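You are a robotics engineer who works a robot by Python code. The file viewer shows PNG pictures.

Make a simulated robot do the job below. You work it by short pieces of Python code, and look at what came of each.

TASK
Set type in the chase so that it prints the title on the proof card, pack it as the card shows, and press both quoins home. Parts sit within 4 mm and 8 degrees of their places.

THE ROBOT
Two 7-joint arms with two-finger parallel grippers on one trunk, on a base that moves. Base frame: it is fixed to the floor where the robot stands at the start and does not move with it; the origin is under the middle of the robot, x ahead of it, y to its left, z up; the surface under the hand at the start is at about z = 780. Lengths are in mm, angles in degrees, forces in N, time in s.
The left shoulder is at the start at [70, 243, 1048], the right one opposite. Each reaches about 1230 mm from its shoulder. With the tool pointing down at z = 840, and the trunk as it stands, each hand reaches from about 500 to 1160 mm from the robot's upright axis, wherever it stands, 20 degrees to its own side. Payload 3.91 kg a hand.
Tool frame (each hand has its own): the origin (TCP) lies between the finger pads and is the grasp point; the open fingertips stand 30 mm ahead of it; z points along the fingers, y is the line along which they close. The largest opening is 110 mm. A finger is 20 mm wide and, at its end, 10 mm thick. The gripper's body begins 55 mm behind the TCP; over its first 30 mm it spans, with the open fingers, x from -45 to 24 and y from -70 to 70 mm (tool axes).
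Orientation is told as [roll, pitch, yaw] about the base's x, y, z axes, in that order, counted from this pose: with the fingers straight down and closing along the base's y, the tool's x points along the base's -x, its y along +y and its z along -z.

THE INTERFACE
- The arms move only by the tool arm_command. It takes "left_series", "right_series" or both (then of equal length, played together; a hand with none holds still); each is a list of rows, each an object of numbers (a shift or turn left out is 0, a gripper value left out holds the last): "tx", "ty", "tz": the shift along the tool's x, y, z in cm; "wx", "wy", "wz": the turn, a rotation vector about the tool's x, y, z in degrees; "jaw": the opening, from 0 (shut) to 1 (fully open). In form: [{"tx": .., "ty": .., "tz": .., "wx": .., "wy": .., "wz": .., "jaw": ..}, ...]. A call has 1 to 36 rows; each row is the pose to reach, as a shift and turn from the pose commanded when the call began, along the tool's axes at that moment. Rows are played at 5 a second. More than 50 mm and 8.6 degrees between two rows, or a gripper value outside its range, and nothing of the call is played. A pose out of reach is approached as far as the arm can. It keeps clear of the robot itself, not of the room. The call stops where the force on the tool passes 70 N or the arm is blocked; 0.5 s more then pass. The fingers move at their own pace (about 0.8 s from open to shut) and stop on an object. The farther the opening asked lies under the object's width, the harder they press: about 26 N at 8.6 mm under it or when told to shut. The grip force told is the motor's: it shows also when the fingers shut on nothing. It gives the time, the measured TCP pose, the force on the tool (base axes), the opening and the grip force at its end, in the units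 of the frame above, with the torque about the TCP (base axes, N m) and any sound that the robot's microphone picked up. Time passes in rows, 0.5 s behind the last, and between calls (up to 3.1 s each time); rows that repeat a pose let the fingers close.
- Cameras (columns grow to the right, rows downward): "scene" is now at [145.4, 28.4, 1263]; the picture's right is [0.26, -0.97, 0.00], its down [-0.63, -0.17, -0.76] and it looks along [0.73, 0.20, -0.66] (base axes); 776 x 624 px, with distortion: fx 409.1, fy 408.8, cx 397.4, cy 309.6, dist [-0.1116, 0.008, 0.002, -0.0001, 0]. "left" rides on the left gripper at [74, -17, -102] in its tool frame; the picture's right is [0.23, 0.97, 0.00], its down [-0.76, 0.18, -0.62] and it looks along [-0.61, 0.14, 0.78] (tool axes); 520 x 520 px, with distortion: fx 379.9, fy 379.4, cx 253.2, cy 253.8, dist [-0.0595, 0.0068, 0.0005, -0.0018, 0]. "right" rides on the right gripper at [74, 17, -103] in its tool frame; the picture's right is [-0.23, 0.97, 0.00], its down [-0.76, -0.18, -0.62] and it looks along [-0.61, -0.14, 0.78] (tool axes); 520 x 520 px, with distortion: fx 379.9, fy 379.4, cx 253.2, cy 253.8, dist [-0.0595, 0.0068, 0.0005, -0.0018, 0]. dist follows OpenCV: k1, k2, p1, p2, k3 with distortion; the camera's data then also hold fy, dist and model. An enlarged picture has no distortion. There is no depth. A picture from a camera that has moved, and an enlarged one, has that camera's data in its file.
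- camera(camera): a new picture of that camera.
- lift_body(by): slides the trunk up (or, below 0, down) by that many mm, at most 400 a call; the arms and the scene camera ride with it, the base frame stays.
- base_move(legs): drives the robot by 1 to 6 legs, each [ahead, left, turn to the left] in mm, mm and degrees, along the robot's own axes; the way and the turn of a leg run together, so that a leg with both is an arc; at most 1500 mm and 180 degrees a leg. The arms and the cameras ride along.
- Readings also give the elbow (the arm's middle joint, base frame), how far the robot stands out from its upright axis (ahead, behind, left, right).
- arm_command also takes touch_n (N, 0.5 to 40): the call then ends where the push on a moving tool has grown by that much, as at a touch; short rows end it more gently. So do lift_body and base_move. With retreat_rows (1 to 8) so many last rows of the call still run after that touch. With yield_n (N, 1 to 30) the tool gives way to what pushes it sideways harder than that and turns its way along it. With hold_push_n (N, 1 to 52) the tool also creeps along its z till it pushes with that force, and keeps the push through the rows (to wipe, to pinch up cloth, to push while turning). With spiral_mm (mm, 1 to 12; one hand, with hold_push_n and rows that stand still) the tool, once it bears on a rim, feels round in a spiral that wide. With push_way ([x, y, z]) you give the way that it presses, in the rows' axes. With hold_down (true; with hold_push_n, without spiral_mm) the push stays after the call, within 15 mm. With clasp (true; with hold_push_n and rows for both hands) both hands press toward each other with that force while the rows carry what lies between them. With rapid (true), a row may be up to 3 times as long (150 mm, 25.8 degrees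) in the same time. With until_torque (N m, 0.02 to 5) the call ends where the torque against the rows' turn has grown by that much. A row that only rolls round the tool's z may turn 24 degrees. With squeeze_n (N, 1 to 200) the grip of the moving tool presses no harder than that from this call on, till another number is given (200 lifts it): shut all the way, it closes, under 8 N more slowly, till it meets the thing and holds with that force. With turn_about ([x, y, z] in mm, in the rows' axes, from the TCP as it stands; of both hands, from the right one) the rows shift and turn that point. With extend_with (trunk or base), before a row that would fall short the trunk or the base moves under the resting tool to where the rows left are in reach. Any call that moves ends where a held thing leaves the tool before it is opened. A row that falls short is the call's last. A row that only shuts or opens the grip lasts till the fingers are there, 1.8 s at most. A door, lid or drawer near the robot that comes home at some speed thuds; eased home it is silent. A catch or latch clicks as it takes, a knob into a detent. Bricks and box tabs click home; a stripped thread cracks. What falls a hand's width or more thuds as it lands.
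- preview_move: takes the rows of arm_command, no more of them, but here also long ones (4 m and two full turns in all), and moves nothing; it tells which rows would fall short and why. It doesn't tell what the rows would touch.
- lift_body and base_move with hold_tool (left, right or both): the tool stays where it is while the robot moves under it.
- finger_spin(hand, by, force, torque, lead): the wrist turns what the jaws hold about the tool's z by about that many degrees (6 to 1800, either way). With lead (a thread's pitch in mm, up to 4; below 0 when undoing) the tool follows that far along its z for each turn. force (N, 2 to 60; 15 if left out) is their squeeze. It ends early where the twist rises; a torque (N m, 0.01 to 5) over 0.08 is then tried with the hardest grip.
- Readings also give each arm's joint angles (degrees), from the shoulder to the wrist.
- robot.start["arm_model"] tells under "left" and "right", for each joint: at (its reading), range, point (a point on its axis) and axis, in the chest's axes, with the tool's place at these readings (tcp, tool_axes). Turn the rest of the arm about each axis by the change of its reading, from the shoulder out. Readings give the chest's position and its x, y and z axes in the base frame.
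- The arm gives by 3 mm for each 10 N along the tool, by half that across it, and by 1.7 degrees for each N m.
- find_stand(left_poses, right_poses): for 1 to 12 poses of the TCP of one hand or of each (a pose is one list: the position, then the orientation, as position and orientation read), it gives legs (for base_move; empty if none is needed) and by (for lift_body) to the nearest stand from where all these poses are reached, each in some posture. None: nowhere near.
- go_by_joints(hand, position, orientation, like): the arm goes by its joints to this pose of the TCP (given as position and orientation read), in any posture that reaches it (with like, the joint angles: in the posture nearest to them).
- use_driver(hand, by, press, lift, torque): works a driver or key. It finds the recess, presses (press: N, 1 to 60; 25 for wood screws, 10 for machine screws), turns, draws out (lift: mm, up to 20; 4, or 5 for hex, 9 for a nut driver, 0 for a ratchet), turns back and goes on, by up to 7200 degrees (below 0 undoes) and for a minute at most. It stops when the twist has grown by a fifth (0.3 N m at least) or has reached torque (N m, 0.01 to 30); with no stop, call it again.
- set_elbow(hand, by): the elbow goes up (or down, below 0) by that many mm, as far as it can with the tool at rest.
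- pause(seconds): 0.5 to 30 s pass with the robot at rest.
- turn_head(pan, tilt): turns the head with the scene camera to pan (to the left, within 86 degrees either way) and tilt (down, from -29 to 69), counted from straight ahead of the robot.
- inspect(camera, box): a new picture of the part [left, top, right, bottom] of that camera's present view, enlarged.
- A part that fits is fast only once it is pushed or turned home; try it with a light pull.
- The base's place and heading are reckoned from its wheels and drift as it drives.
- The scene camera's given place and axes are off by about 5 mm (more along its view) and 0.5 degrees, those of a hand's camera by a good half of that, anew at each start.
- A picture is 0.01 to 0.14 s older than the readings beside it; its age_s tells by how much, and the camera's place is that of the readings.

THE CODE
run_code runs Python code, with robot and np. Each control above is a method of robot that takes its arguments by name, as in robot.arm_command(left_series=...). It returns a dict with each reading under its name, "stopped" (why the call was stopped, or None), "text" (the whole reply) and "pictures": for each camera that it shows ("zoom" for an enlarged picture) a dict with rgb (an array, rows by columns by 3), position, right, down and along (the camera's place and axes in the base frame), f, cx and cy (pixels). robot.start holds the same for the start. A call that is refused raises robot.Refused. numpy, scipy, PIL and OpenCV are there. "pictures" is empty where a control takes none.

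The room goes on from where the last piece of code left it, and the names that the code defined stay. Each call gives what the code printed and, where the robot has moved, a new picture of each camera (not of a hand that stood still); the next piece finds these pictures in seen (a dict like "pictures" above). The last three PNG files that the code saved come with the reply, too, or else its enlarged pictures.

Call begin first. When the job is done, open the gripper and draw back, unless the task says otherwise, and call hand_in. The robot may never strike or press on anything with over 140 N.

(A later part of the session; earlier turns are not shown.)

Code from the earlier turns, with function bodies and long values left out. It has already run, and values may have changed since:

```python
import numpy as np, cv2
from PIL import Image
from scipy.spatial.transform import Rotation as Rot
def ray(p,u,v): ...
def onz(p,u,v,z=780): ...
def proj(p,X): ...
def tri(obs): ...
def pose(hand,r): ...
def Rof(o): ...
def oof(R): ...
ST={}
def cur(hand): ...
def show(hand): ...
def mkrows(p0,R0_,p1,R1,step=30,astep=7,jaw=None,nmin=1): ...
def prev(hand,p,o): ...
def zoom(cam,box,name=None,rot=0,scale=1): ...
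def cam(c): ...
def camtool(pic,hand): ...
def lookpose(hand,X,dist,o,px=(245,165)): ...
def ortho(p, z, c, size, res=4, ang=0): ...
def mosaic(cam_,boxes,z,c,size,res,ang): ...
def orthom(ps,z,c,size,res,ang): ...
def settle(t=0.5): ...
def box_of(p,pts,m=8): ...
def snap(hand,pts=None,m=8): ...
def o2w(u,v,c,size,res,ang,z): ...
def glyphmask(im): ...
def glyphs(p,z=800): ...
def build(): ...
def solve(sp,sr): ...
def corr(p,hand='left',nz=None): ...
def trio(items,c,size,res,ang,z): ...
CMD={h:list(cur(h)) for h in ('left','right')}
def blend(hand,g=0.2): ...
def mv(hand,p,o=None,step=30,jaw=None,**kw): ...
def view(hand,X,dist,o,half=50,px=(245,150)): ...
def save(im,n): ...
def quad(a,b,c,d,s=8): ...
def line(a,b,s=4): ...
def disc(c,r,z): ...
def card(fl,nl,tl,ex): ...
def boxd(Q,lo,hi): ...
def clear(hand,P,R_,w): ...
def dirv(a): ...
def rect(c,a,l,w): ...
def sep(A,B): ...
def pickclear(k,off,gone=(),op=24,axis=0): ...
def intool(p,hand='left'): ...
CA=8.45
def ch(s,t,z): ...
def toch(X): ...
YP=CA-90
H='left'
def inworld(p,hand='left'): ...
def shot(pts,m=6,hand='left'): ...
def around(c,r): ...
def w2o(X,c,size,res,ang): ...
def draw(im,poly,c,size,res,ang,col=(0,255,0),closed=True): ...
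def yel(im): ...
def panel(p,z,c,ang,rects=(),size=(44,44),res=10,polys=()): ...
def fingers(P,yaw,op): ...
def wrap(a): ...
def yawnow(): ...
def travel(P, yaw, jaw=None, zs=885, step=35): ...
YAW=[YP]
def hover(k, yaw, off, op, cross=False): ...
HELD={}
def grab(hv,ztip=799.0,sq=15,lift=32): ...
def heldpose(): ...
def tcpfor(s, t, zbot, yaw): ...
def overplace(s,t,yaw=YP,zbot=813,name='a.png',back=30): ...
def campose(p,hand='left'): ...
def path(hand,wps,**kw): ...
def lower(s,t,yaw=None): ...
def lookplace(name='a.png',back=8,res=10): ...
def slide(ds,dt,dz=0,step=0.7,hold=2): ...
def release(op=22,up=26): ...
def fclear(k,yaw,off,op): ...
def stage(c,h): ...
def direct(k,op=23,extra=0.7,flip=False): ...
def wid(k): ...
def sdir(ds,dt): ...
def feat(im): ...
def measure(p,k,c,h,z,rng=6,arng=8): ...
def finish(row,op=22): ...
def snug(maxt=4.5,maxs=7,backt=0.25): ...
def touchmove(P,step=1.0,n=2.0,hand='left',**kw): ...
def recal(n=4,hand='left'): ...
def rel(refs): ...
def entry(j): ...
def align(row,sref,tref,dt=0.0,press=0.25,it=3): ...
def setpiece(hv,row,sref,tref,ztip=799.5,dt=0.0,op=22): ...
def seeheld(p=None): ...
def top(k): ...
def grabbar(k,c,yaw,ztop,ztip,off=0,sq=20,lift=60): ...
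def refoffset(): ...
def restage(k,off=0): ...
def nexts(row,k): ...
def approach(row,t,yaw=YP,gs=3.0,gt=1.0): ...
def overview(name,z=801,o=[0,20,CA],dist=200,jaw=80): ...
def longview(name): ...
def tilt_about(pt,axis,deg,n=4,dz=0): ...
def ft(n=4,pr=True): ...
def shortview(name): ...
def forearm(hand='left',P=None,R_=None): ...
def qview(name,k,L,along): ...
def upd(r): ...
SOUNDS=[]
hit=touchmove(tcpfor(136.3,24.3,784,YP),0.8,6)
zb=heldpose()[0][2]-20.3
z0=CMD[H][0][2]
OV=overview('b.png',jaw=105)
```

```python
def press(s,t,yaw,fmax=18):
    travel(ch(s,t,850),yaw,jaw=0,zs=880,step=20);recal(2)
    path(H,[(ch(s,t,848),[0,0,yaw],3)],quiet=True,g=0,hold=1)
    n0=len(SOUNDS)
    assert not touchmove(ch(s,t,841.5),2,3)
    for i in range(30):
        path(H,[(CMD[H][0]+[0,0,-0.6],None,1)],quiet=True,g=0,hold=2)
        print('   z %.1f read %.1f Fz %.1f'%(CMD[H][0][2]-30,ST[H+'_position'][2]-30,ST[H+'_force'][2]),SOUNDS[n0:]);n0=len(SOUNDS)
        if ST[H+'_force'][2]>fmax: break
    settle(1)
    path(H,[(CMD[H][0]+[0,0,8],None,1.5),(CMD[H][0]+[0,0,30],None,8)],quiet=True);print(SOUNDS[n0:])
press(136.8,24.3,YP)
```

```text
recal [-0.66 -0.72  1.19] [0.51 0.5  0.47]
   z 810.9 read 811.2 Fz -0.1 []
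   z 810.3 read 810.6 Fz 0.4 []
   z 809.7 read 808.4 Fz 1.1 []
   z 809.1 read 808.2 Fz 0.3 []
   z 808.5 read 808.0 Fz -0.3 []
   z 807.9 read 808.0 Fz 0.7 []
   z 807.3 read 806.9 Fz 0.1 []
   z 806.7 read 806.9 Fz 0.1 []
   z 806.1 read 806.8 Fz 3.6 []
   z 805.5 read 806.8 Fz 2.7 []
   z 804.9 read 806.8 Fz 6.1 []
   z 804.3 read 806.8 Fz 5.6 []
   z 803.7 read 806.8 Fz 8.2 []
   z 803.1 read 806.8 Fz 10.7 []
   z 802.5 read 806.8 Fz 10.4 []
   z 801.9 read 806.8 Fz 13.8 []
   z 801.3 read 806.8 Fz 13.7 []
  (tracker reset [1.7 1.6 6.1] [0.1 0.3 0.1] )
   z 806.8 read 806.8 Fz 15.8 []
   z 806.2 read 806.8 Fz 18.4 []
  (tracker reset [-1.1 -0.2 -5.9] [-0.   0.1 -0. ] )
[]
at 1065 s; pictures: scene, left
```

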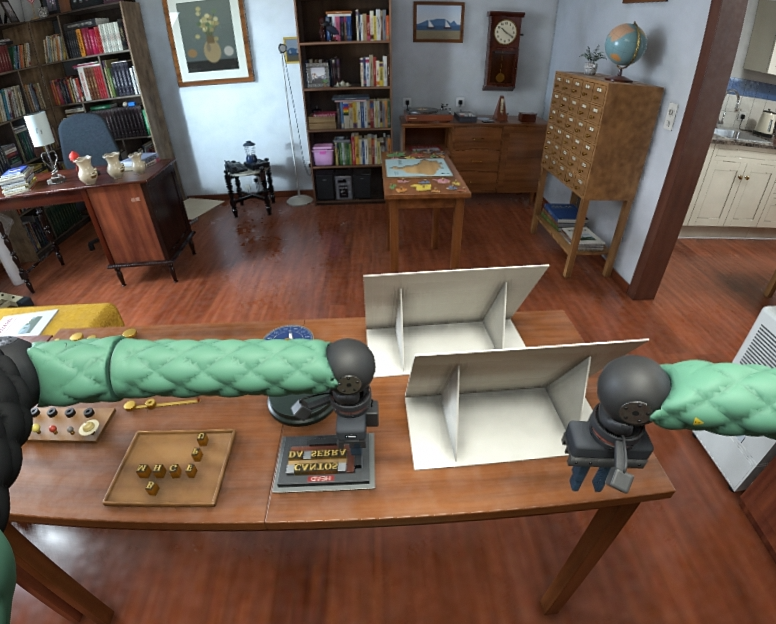

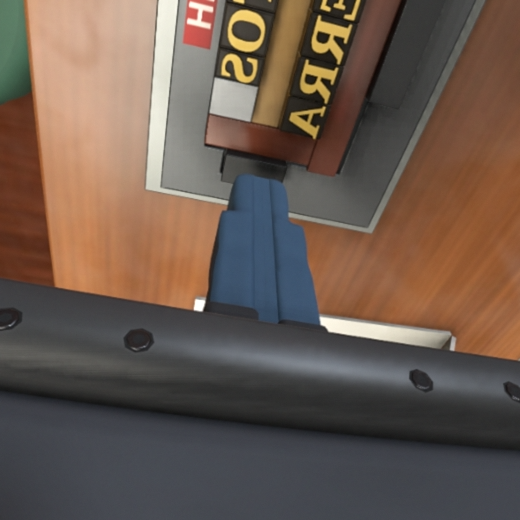

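```python
def blend(hand,g=0.2):
    p,R_=cur(hand);cp,cR=CMD[hand]
    w=Rot.from_matrix(cR.T@R_).as_rotvec()
    if np.linalg.norm(p-cp)>14 or np.degrees(np.linalg.norm(w))>2.5: 
        print('  (tracker reset',np.round(p-cp,1),np.round(np.degrees(w),1),')');g=1
    CMD[hand]=[cp+g*(p-cp),cR@Rot.from_rotvec(g*w).as_matrix()]
recal(2)
press(65.8,70.2,CA)
```

```text
recal [ 0.17 -1.26 -0.04] [0.58 0.56 0.37]
  recal [ 0.22  0.75 -0.91] [0.52 0.4  0.37]
   z 810.9 read 812.8 Fz 0.1 []
   z 810.3 read 810.7 Fz -0.6 []
   z 809.7 read 810.0 Fz 0.5 []
   z 809.1 read 808.9 Fz 0.4 []
   z 808.5 read 809.0 Fz -0.1 []
   z 807.9 read 809.8 Fz 0.6 []
   z 807.3 read 809.9 Fz 0.2 []
  !! ['heard: snap']
   z 806.7 read 806.4 Fz 1.0 [(1079.0, 'heard: snap')]
   z 806.1 read 806.4 Fz 2.8 []
   z 805.5 read 806.4 Fz 2.4 []
   z 804.9 read 806.4 Fz 6.1 []
   z 804.3 read 806.4 Fz 4.8 []
   z 803.7 read 806.4 Fz 7.8 []
   z 803.1 read 806.4 Fz 10.1 []
   z 802.5 read 806.4 Fz 10.3 []
   z 801.9 read 806.4 Fz 12.7 []
   z 801.3 read 806.4 Fz 15.8 []
   z 800.7 read 806.4 Fz 14.5 []
   z 800.1 read 806.4 Fz 17.5 []
   z 799.5 read 806.4 Fz 19.9 []
[]
at 1091 s; pictures: scene, left
```

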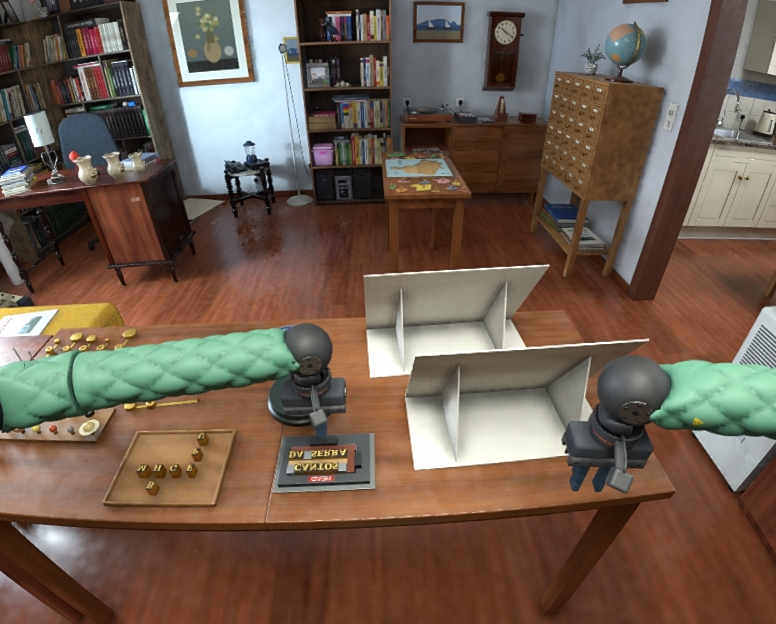

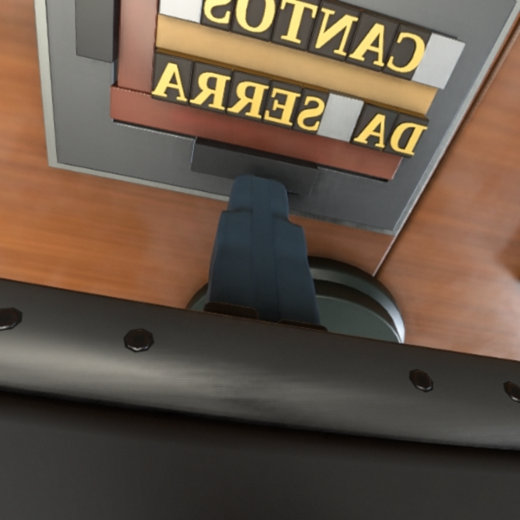

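```python
def pulltest(s,t,yaw,L,off):
    c=ch(s,t,0);g=c+off*dirv(yaw)
    travel([g[0],g[1],846],yaw,jaw=L+7,zs=875,step=20);recal(4)
    p=shot(around(ch(s,t,806.5),L/2+16),2)
    im=panel(p,806.5,ch(s,t,0),yaw+90,[rect(c,yaw+90,L,13.8)]+fingers(g,yaw,L+7),size=(50,L+34),res=9)
    path(H,[([g[0],g[1],844],[0,0,yaw],3)],quiet=True,g=0)
    return im,g
im,g=pulltest(136.6,24.3,YP,27.8,5.5);save(im,'a.png')
```

```text
recal [-0.27 -0.49  0.28] [0.66 0.61 0.29]
at 1098 s; pictures: scene, left, a.png
```

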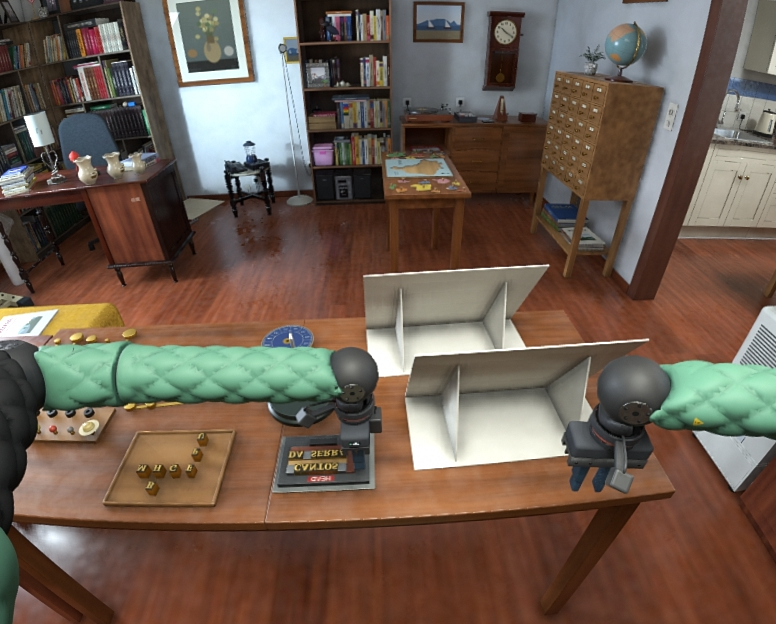

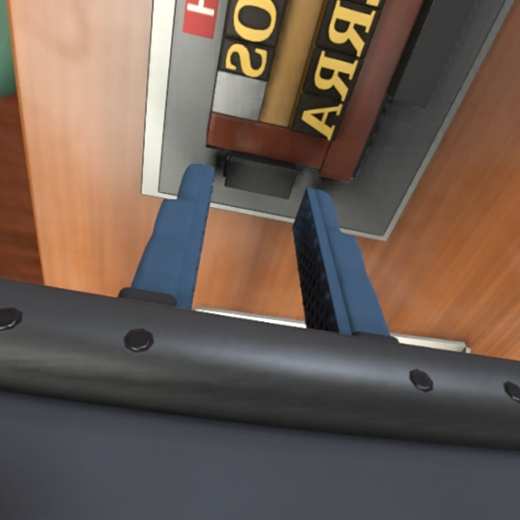

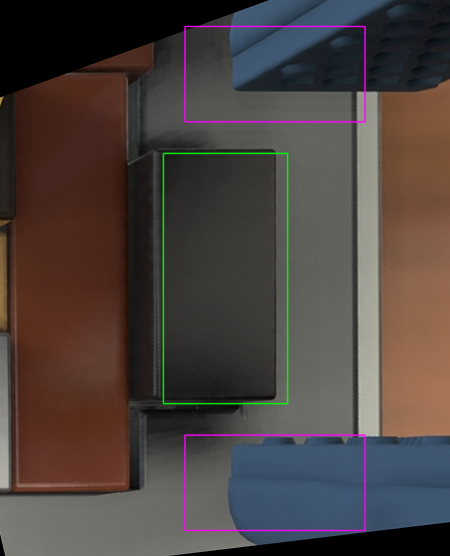

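```python
def dopull(g,L):
    n0=len(SOUNDS)
    path(H,[([g[0],g[1],844],None,3)],quiet=True,g=0,hold=1)
    assert not touchmove([g[0],g[1],831.5],2,3)
    path(H,[(CMD[H][0],None,4,0)],hold=7,squeeze_n=10,quiet=True,g=0);print('w',ST[H+'_grip_width']);ft(2)
    z0=CMD[H][0][2]
    for i in range(8):
        path(H,[(CMD[H][0]+[0,0,0.35],None,1)],quiet=True,g=0,hold=1);F,M=ft(3)
        if F[2]<-3 or len(SOUNDS)>n0: break
    print('raised',round(CMD[H][0][2]-z0,2),SOUNDS[n0:])
    P=CMD[H][0].copy();P[2]=z0
    path(H,[(P,None,0.7)],quiet=True,g=0,hold=2);ft(2)
    release(L+6,up=30);print(SOUNDS[n0:])
dopull(g+sdir(-0.5,0.4),27.8)
im,g=pulltest(65.8,70.0,CA,55.7,5.5);save(im,'a.png')
```

```text
!! ['heard: pop']
w 27.4
  F(s,t,z) [0.14 0.28 0.65] M(s,t,z) [0.026, 0.006, 0.0]
  F(s,t,z) [-0.01 -0.3  -0.73] M(s,t,z) [-0.012, -0.035, -0.023]
raised 0.35 [(1102.3, 'heard: pop')]
  F(s,t,z) [ 0.47 -0.22 -0.65] M(s,t,z) [-0.003, 0.011, 0.02]
  open w 33.7 F [-0.7, -0.9, -0.5]
[(1102.3, 'heard: pop')]
  recal [ 0.43  0.19 -0.02] [0.45 0.86 0.52]
at 1116 s; pictures: scene, left, a.png
```

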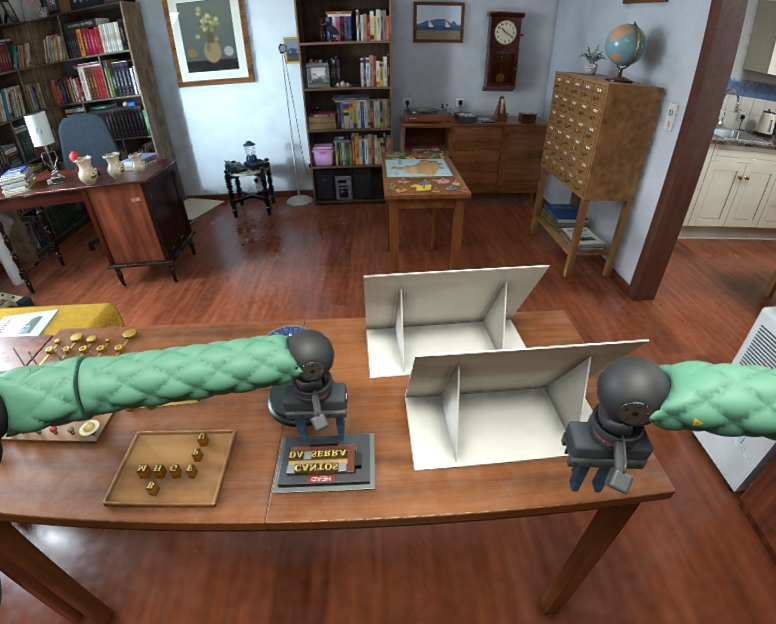

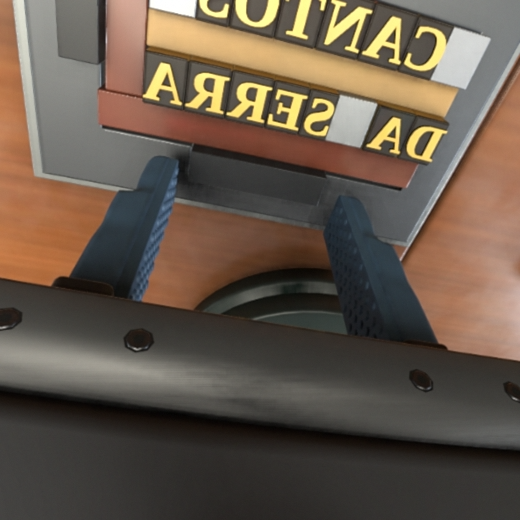

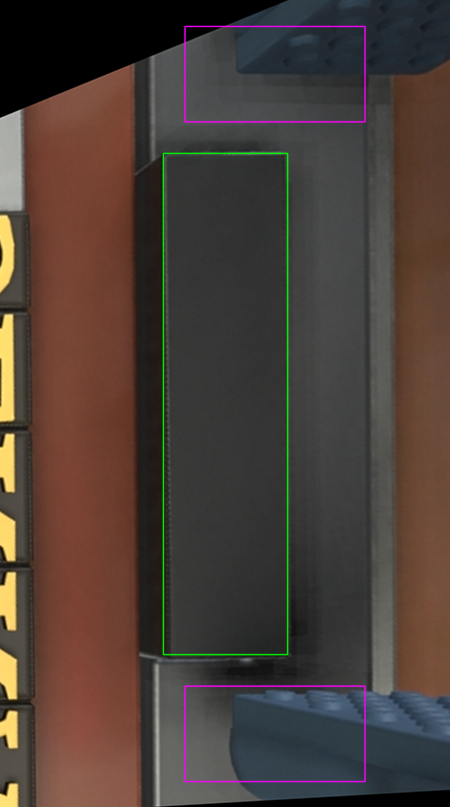

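```python
mv(H,CMD[H][0]+[0,0,35],None,step=10,quiet=True)
press(136.5,24.5,YP,fmax=14)
press(65.8,70.0,CA,fmax=14)
print(SOUNDS)
```

```text
recal [-0.79  0.31  0.01] [0.35 0.64 0.27]
   z 810.9 read 810.2 Fz 0.0 []
   z 810.3 read 810.7 Fz -0.5 []
   z 809.7 read 809.5 Fz 0.9 []
   z 809.1 read 809.5 Fz -0.6 []
   z 808.5 read 809.5 Fz -0.6 []
   z 807.9 read 807.9 Fz -0.1 []
  !! ['heard: snap']
   z 807.3 read 807.6 Fz -0.3 [(1129.1, 'heard: snap')]
   z 806.7 read 807.7 Fz 0.2 []
  !! ['heard: pop']
   z 806.1 read 807.4 Fz 2.3 [(1130.5, 'heard: pop')]
   z 805.5 read 807.4 Fz 3.4 []
   z 804.9 read 807.4 Fz 5.3 []
   z 804.3 read 807.4 Fz 6.1 []
   z 803.7 read 807.3 Fz 7.9 []
   z 803.1 read 807.3 Fz 7.4 []
   z 802.5 read 807.3 Fz 11.6 []
   z 801.9 read 807.3 Fz 13.4 []
   z 801.3 read 806.2 Fz 13.6 []
   z 800.7 read 806.2 Fz 15.5 []
[]
  recal [-0.35 -0.34 -0.97] [0.56 0.22 0.57]
   z 810.9 read 810.9 Fz 0.2 []
   z 810.3 read 809.7 Fz -0.1 []
   z 809.7 read 810.3 Fz -0.8 []
   z 809.1 read 810.3 Fz 0.8 []
   z 808.5 read 808.5 Fz -0.2 []
   z 807.9 read 808.2 Fz -0.2 []
   z 807.3 read 808.2 Fz 0.3 []
   z 806.7 read 807.1 Fz 0.2 []
   z 806.1 read 807.0 Fz 1.1 []
   z 805.5 read 807.0 Fz 4.1 []
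   z 804.9 read 807.0 Fz 4.1 []
   z 804.3 read 807.0 Fz 6.2 []
   z 803.7 read 807.0 Fz 8.4 []
   z 803.1 read 807.0 Fz 7.7 []
   z 802.5 read 807.0 Fz 10.1 []
   z 801.9 read 807.0 Fz 12.9 []
   z 801.3 read 807.0 Fz 13.2 []
   z 800.7 read 807.0 Fz 15.9 []
[]
[(1024.3, 'heard: snap'), (1035.6, 'heard: pop'), (1079.0, 'heard: snap'), (1102.3, 'heard: pop'), (1129.1, 'heard: snap'), (1130.5, 'heard: pop')]
at 1163 s; pictures: scene, left
```

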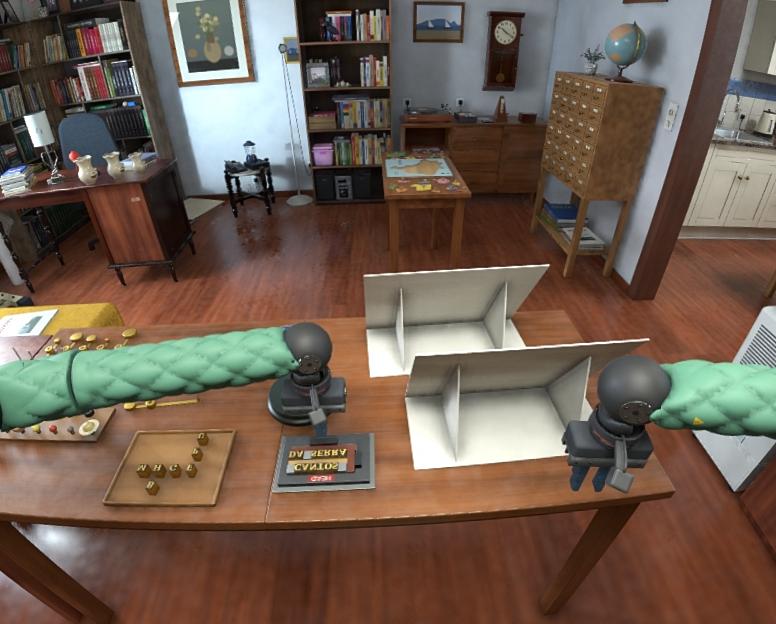

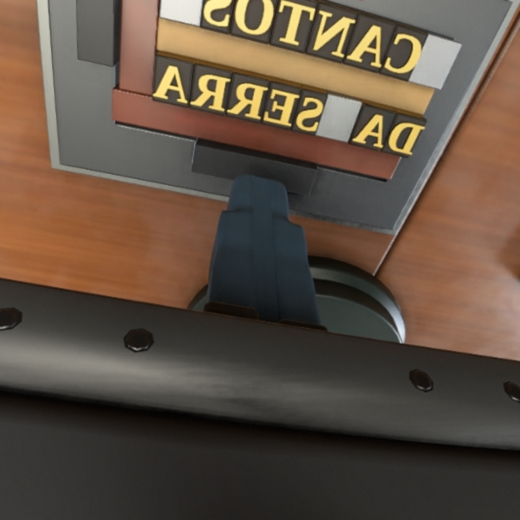

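```python
OVold=OV
OV=overview('b.png',jaw=105)
za=zoom('scene',[300,425,380,490],'a.png')
```

```text
at 1165 s; pictures: scene, left, b.png, a.png
```

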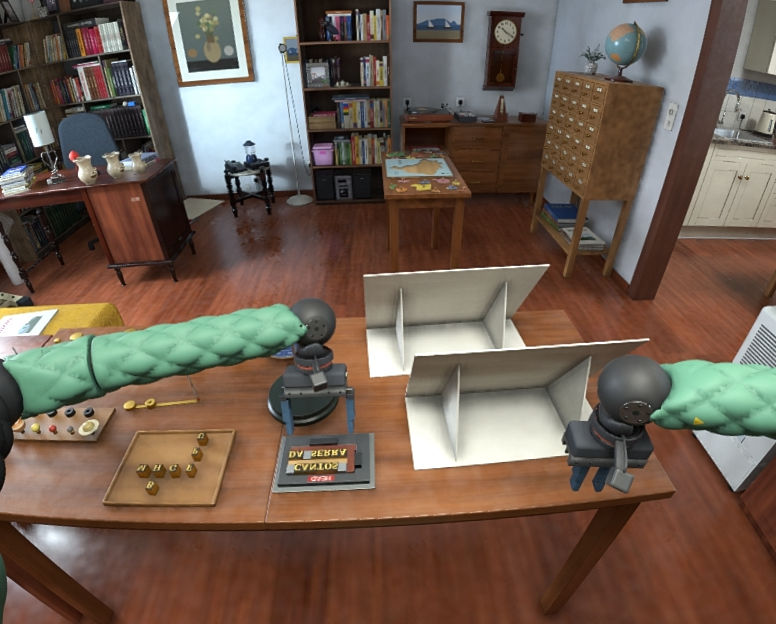

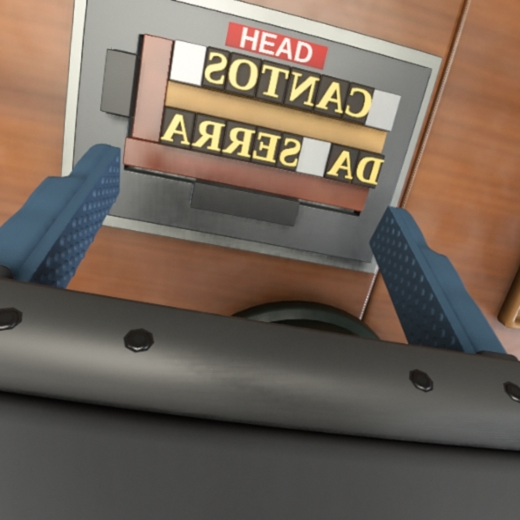

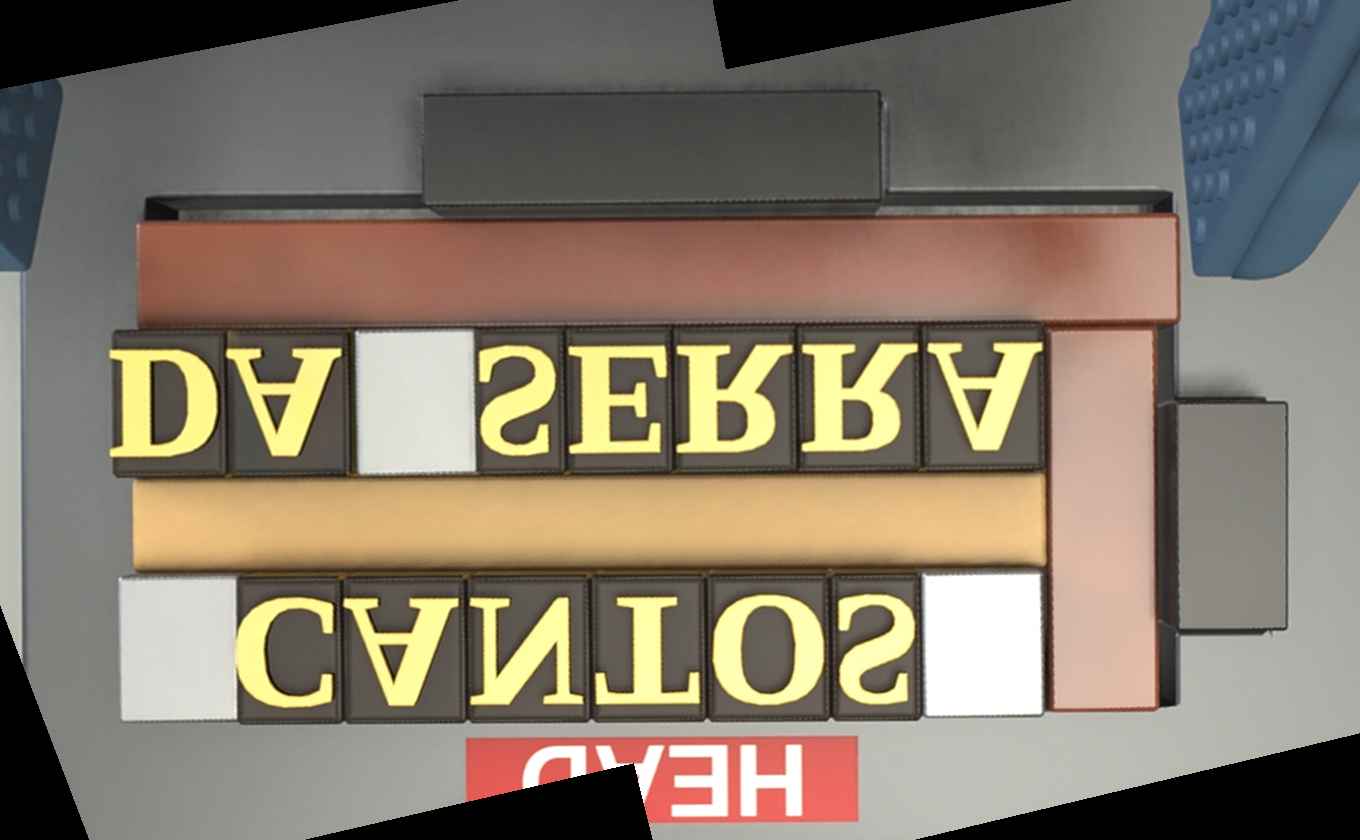

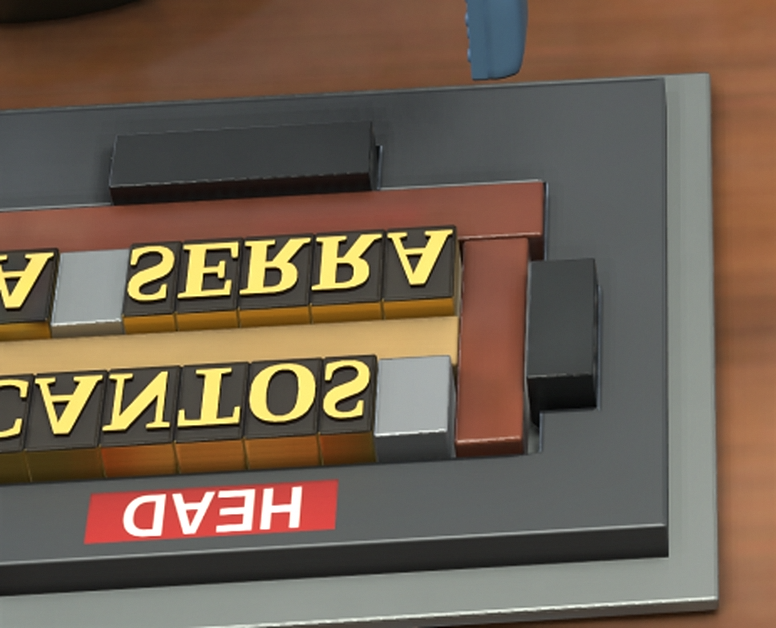

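```python
def press2(s,t,yaw,fmax=6,step=0.3):
    if ST[H+'_grip_width']>2 or abs(oof(CMD[H][1])[1])>3:
        mv(H,ch(80,40,890),[0,0,CA],jaw=0,quiet=True);YAW[0]=CA
    travel(ch(s,t,848),yaw,jaw=0,zs=870,step=20);recal(4)
    path(H,[(ch(s,t,846),[0,0,yaw],3)],quiet=True,g=0,hold=1)
    p=shot(around(ch(s,t,806.5),36),2);im=panel(p,806.5,ch(s,t,0),CA,[rect(CMD[H][0],yaw,20,21)],size=(70,60),res=9)
    n0=len(SOUNDS)
    assert not touchmove(ch(s,t,840),2,3)
    for i in range(40):
        path(H,[(CMD[H][0]+[0,0,-step],None,1)],quiet=True,g=0,hold=2)
        print('   z %.1f F'%(CMD[H][0][2]-30),ST[H+'_force'],SOUNDS[n0:])
        if ST[H+'_force'][2]>fmax or len(SOUNDS)>n0: break
    n0=len(SOUNDS)
    path(H,[(CMD[H][0]+[0,0,4],None,1.0),(CMD[H][0]+[0,0,25],None,8)],quiet=True);settle(3);print('after',SOUNDS[n0:])
    return im
im=press2(136.0,24.5,YP);save(im,'a.png')
```

```text
recal [-0.25 -0.04  0.25] [0.76 0.82 0.53]
   z 809.7 F [-0.4, -0.6, -0.5] []
   z 809.4 F [0.0, -0.4, -0.4] []
   z 809.1 F [0.3, -0.6, 0.2] []
   z 808.8 F [-0.6, 0.3, 0.5] []
   z 808.5 F [0.4, 0.2, 0.6] []
   z 808.2 F [-0.7, -0.5, -0.9] []
   z 807.9 F [0.1, -0.1, -0.5] []
   z 807.6 F [0.6, -0.3, 0.1] []
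   z 807.3 F [0.5, 0.3, 0.4] []
   z 807.0 F [-0.1, -0.3, 0.0] []
   z 806.7 F [0.3, -0.4, -0.2] []
  !! ['heard: snap']
   z 806.4 F [-0.7, 2.8, 3.6] [(1182.6, 'heard: snap')]
after []
at 1187 s; pictures: scene, left, a.png
```

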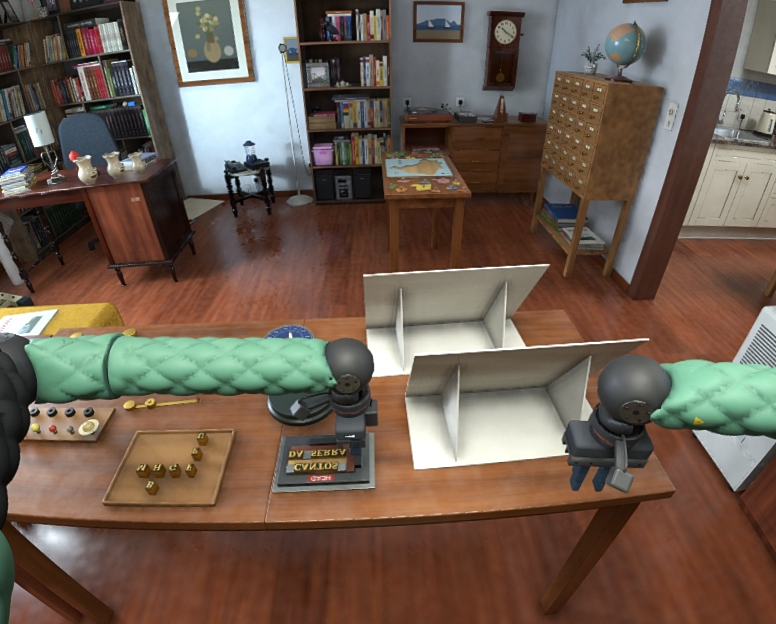

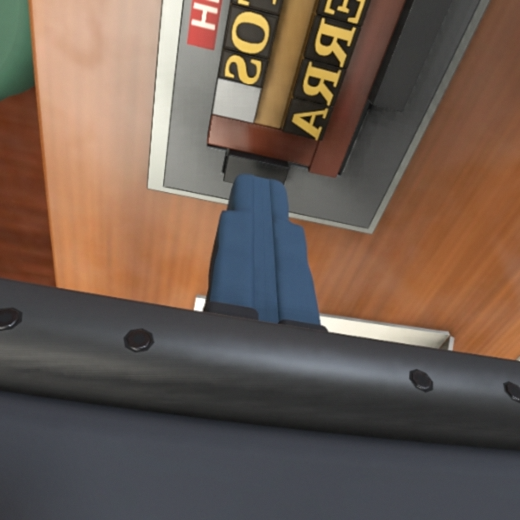

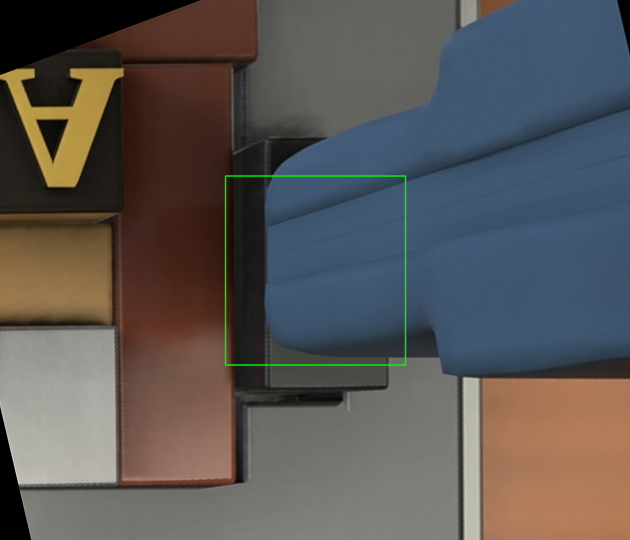

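```python
n0=len(SOUNDS)
mv(H,ch(110,30,900),[0,0,YP],quiet=True)
OV=overview('b.png',jaw=110)
im=np.array(Image.open('b.png'))
save(np.flipud(im),'b.png')   # flipped top to bottom: reads as the print will
mv(H,[560,450,980],[0,10,CA],quiet=True)
path('right',[([500,-300,1000],[0,0,0],20,110)],quiet=True)
settle(8);print(SOUNDS[n0:]);show('left');show('right')
za=zoom('scene',[90,290,400,520],'a.png')
zb=zoom('scene',[265,415,385,505],'c.png')
```

```text
[]
left p [559.1, 449.6, 978.8] o [-0.3, 9.7, 8.4] F [0.6, 0.5, -0.2] w 110.1 ff 0.1 j [72.4, 79.9, -81.5, 123.0, 90.1, -89.9, 51.2] elb [198.1, 769.0, 1225.7] stop None
right p [500.3, -300.4, 1000.0] o [0.1, 0.2, 0.3] F [0.5, 0.3, -0.2] w 109.6 ff 0.1 j [89.2, 72.2, -99.0, 139.4, -97.7, 83.6, -112.7] elb [271.5, -744.3, 1252.8] stop None
at 1204 s; pictures: scene, right, left, b.png, a.png, c.png
```

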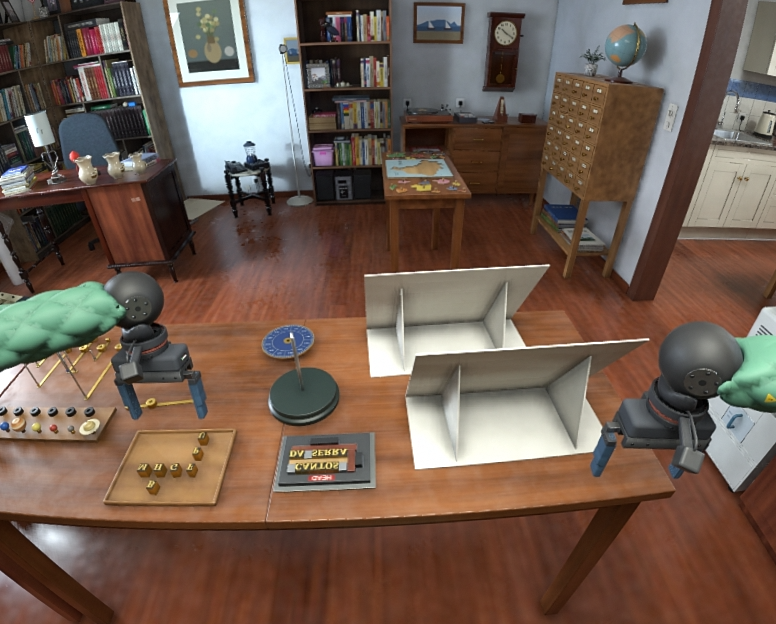

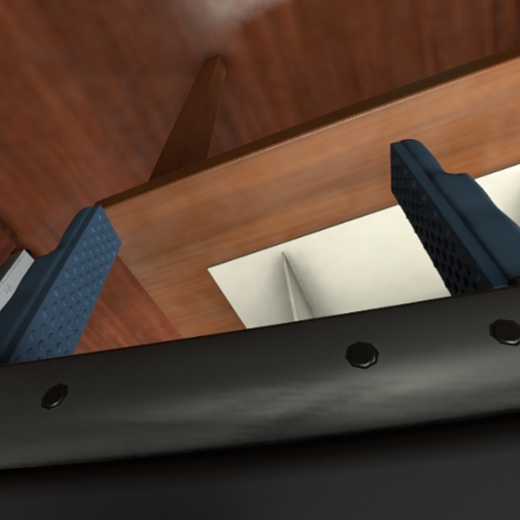

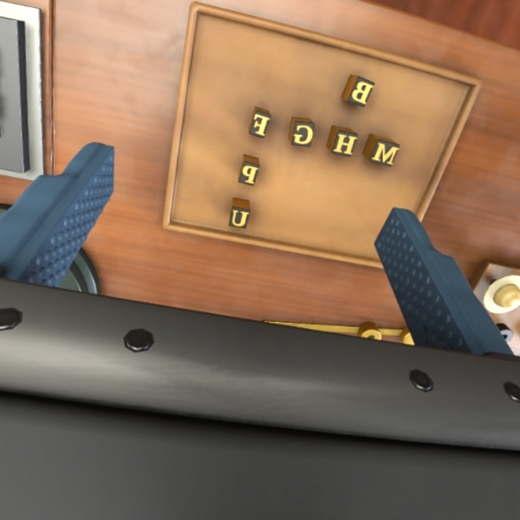

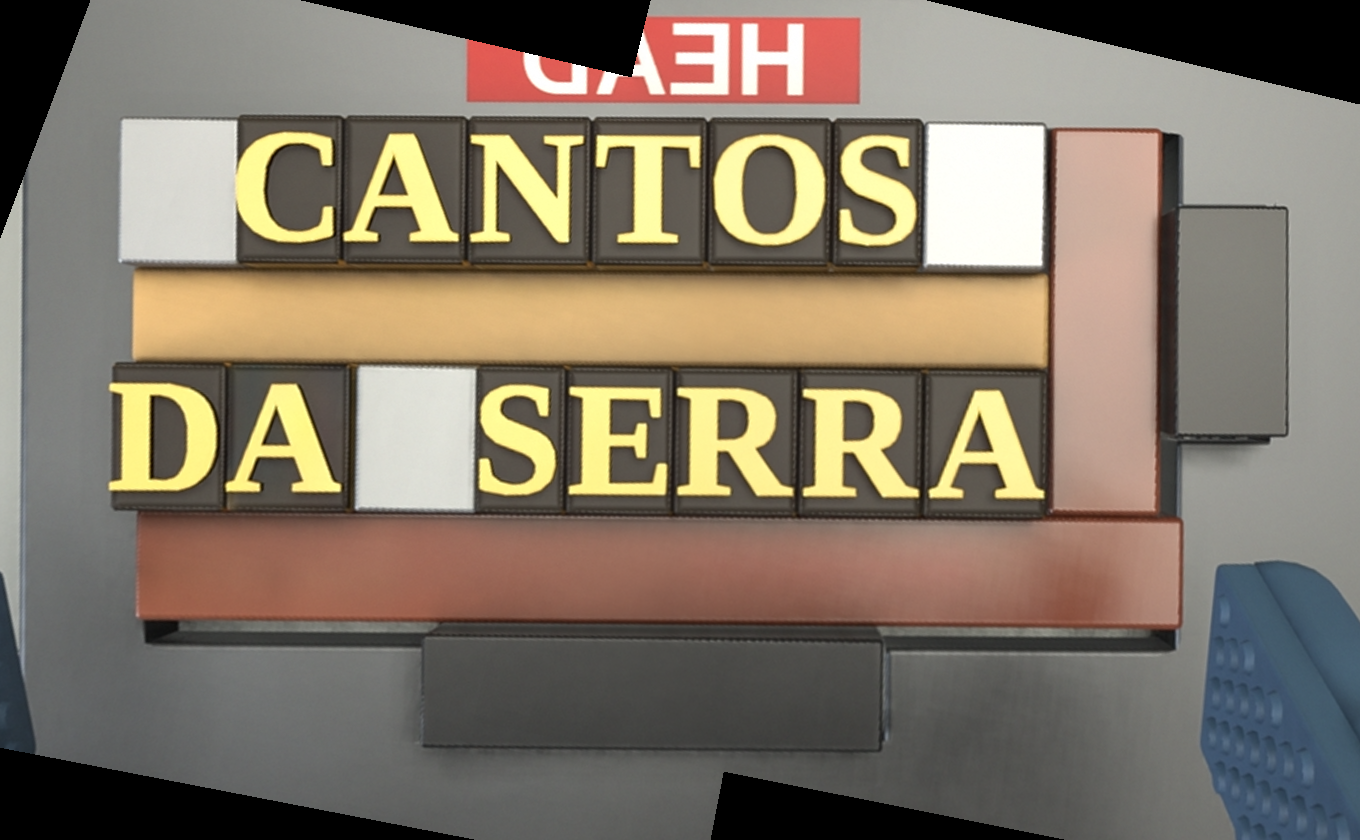

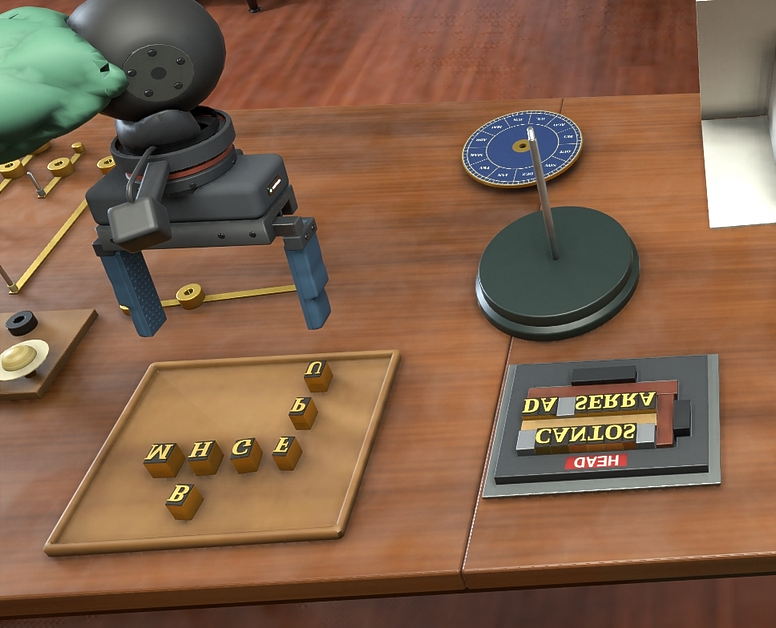

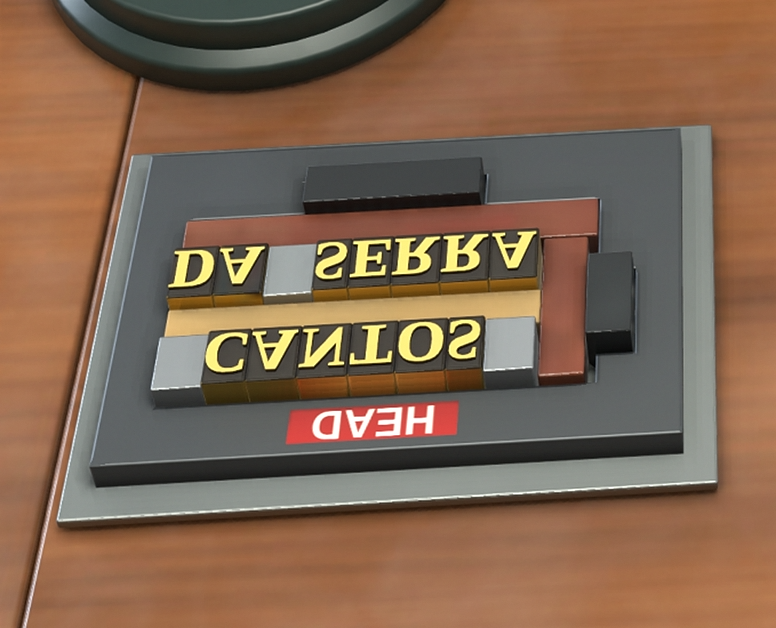

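Request:
hand_in()

```text
Handed in.
```

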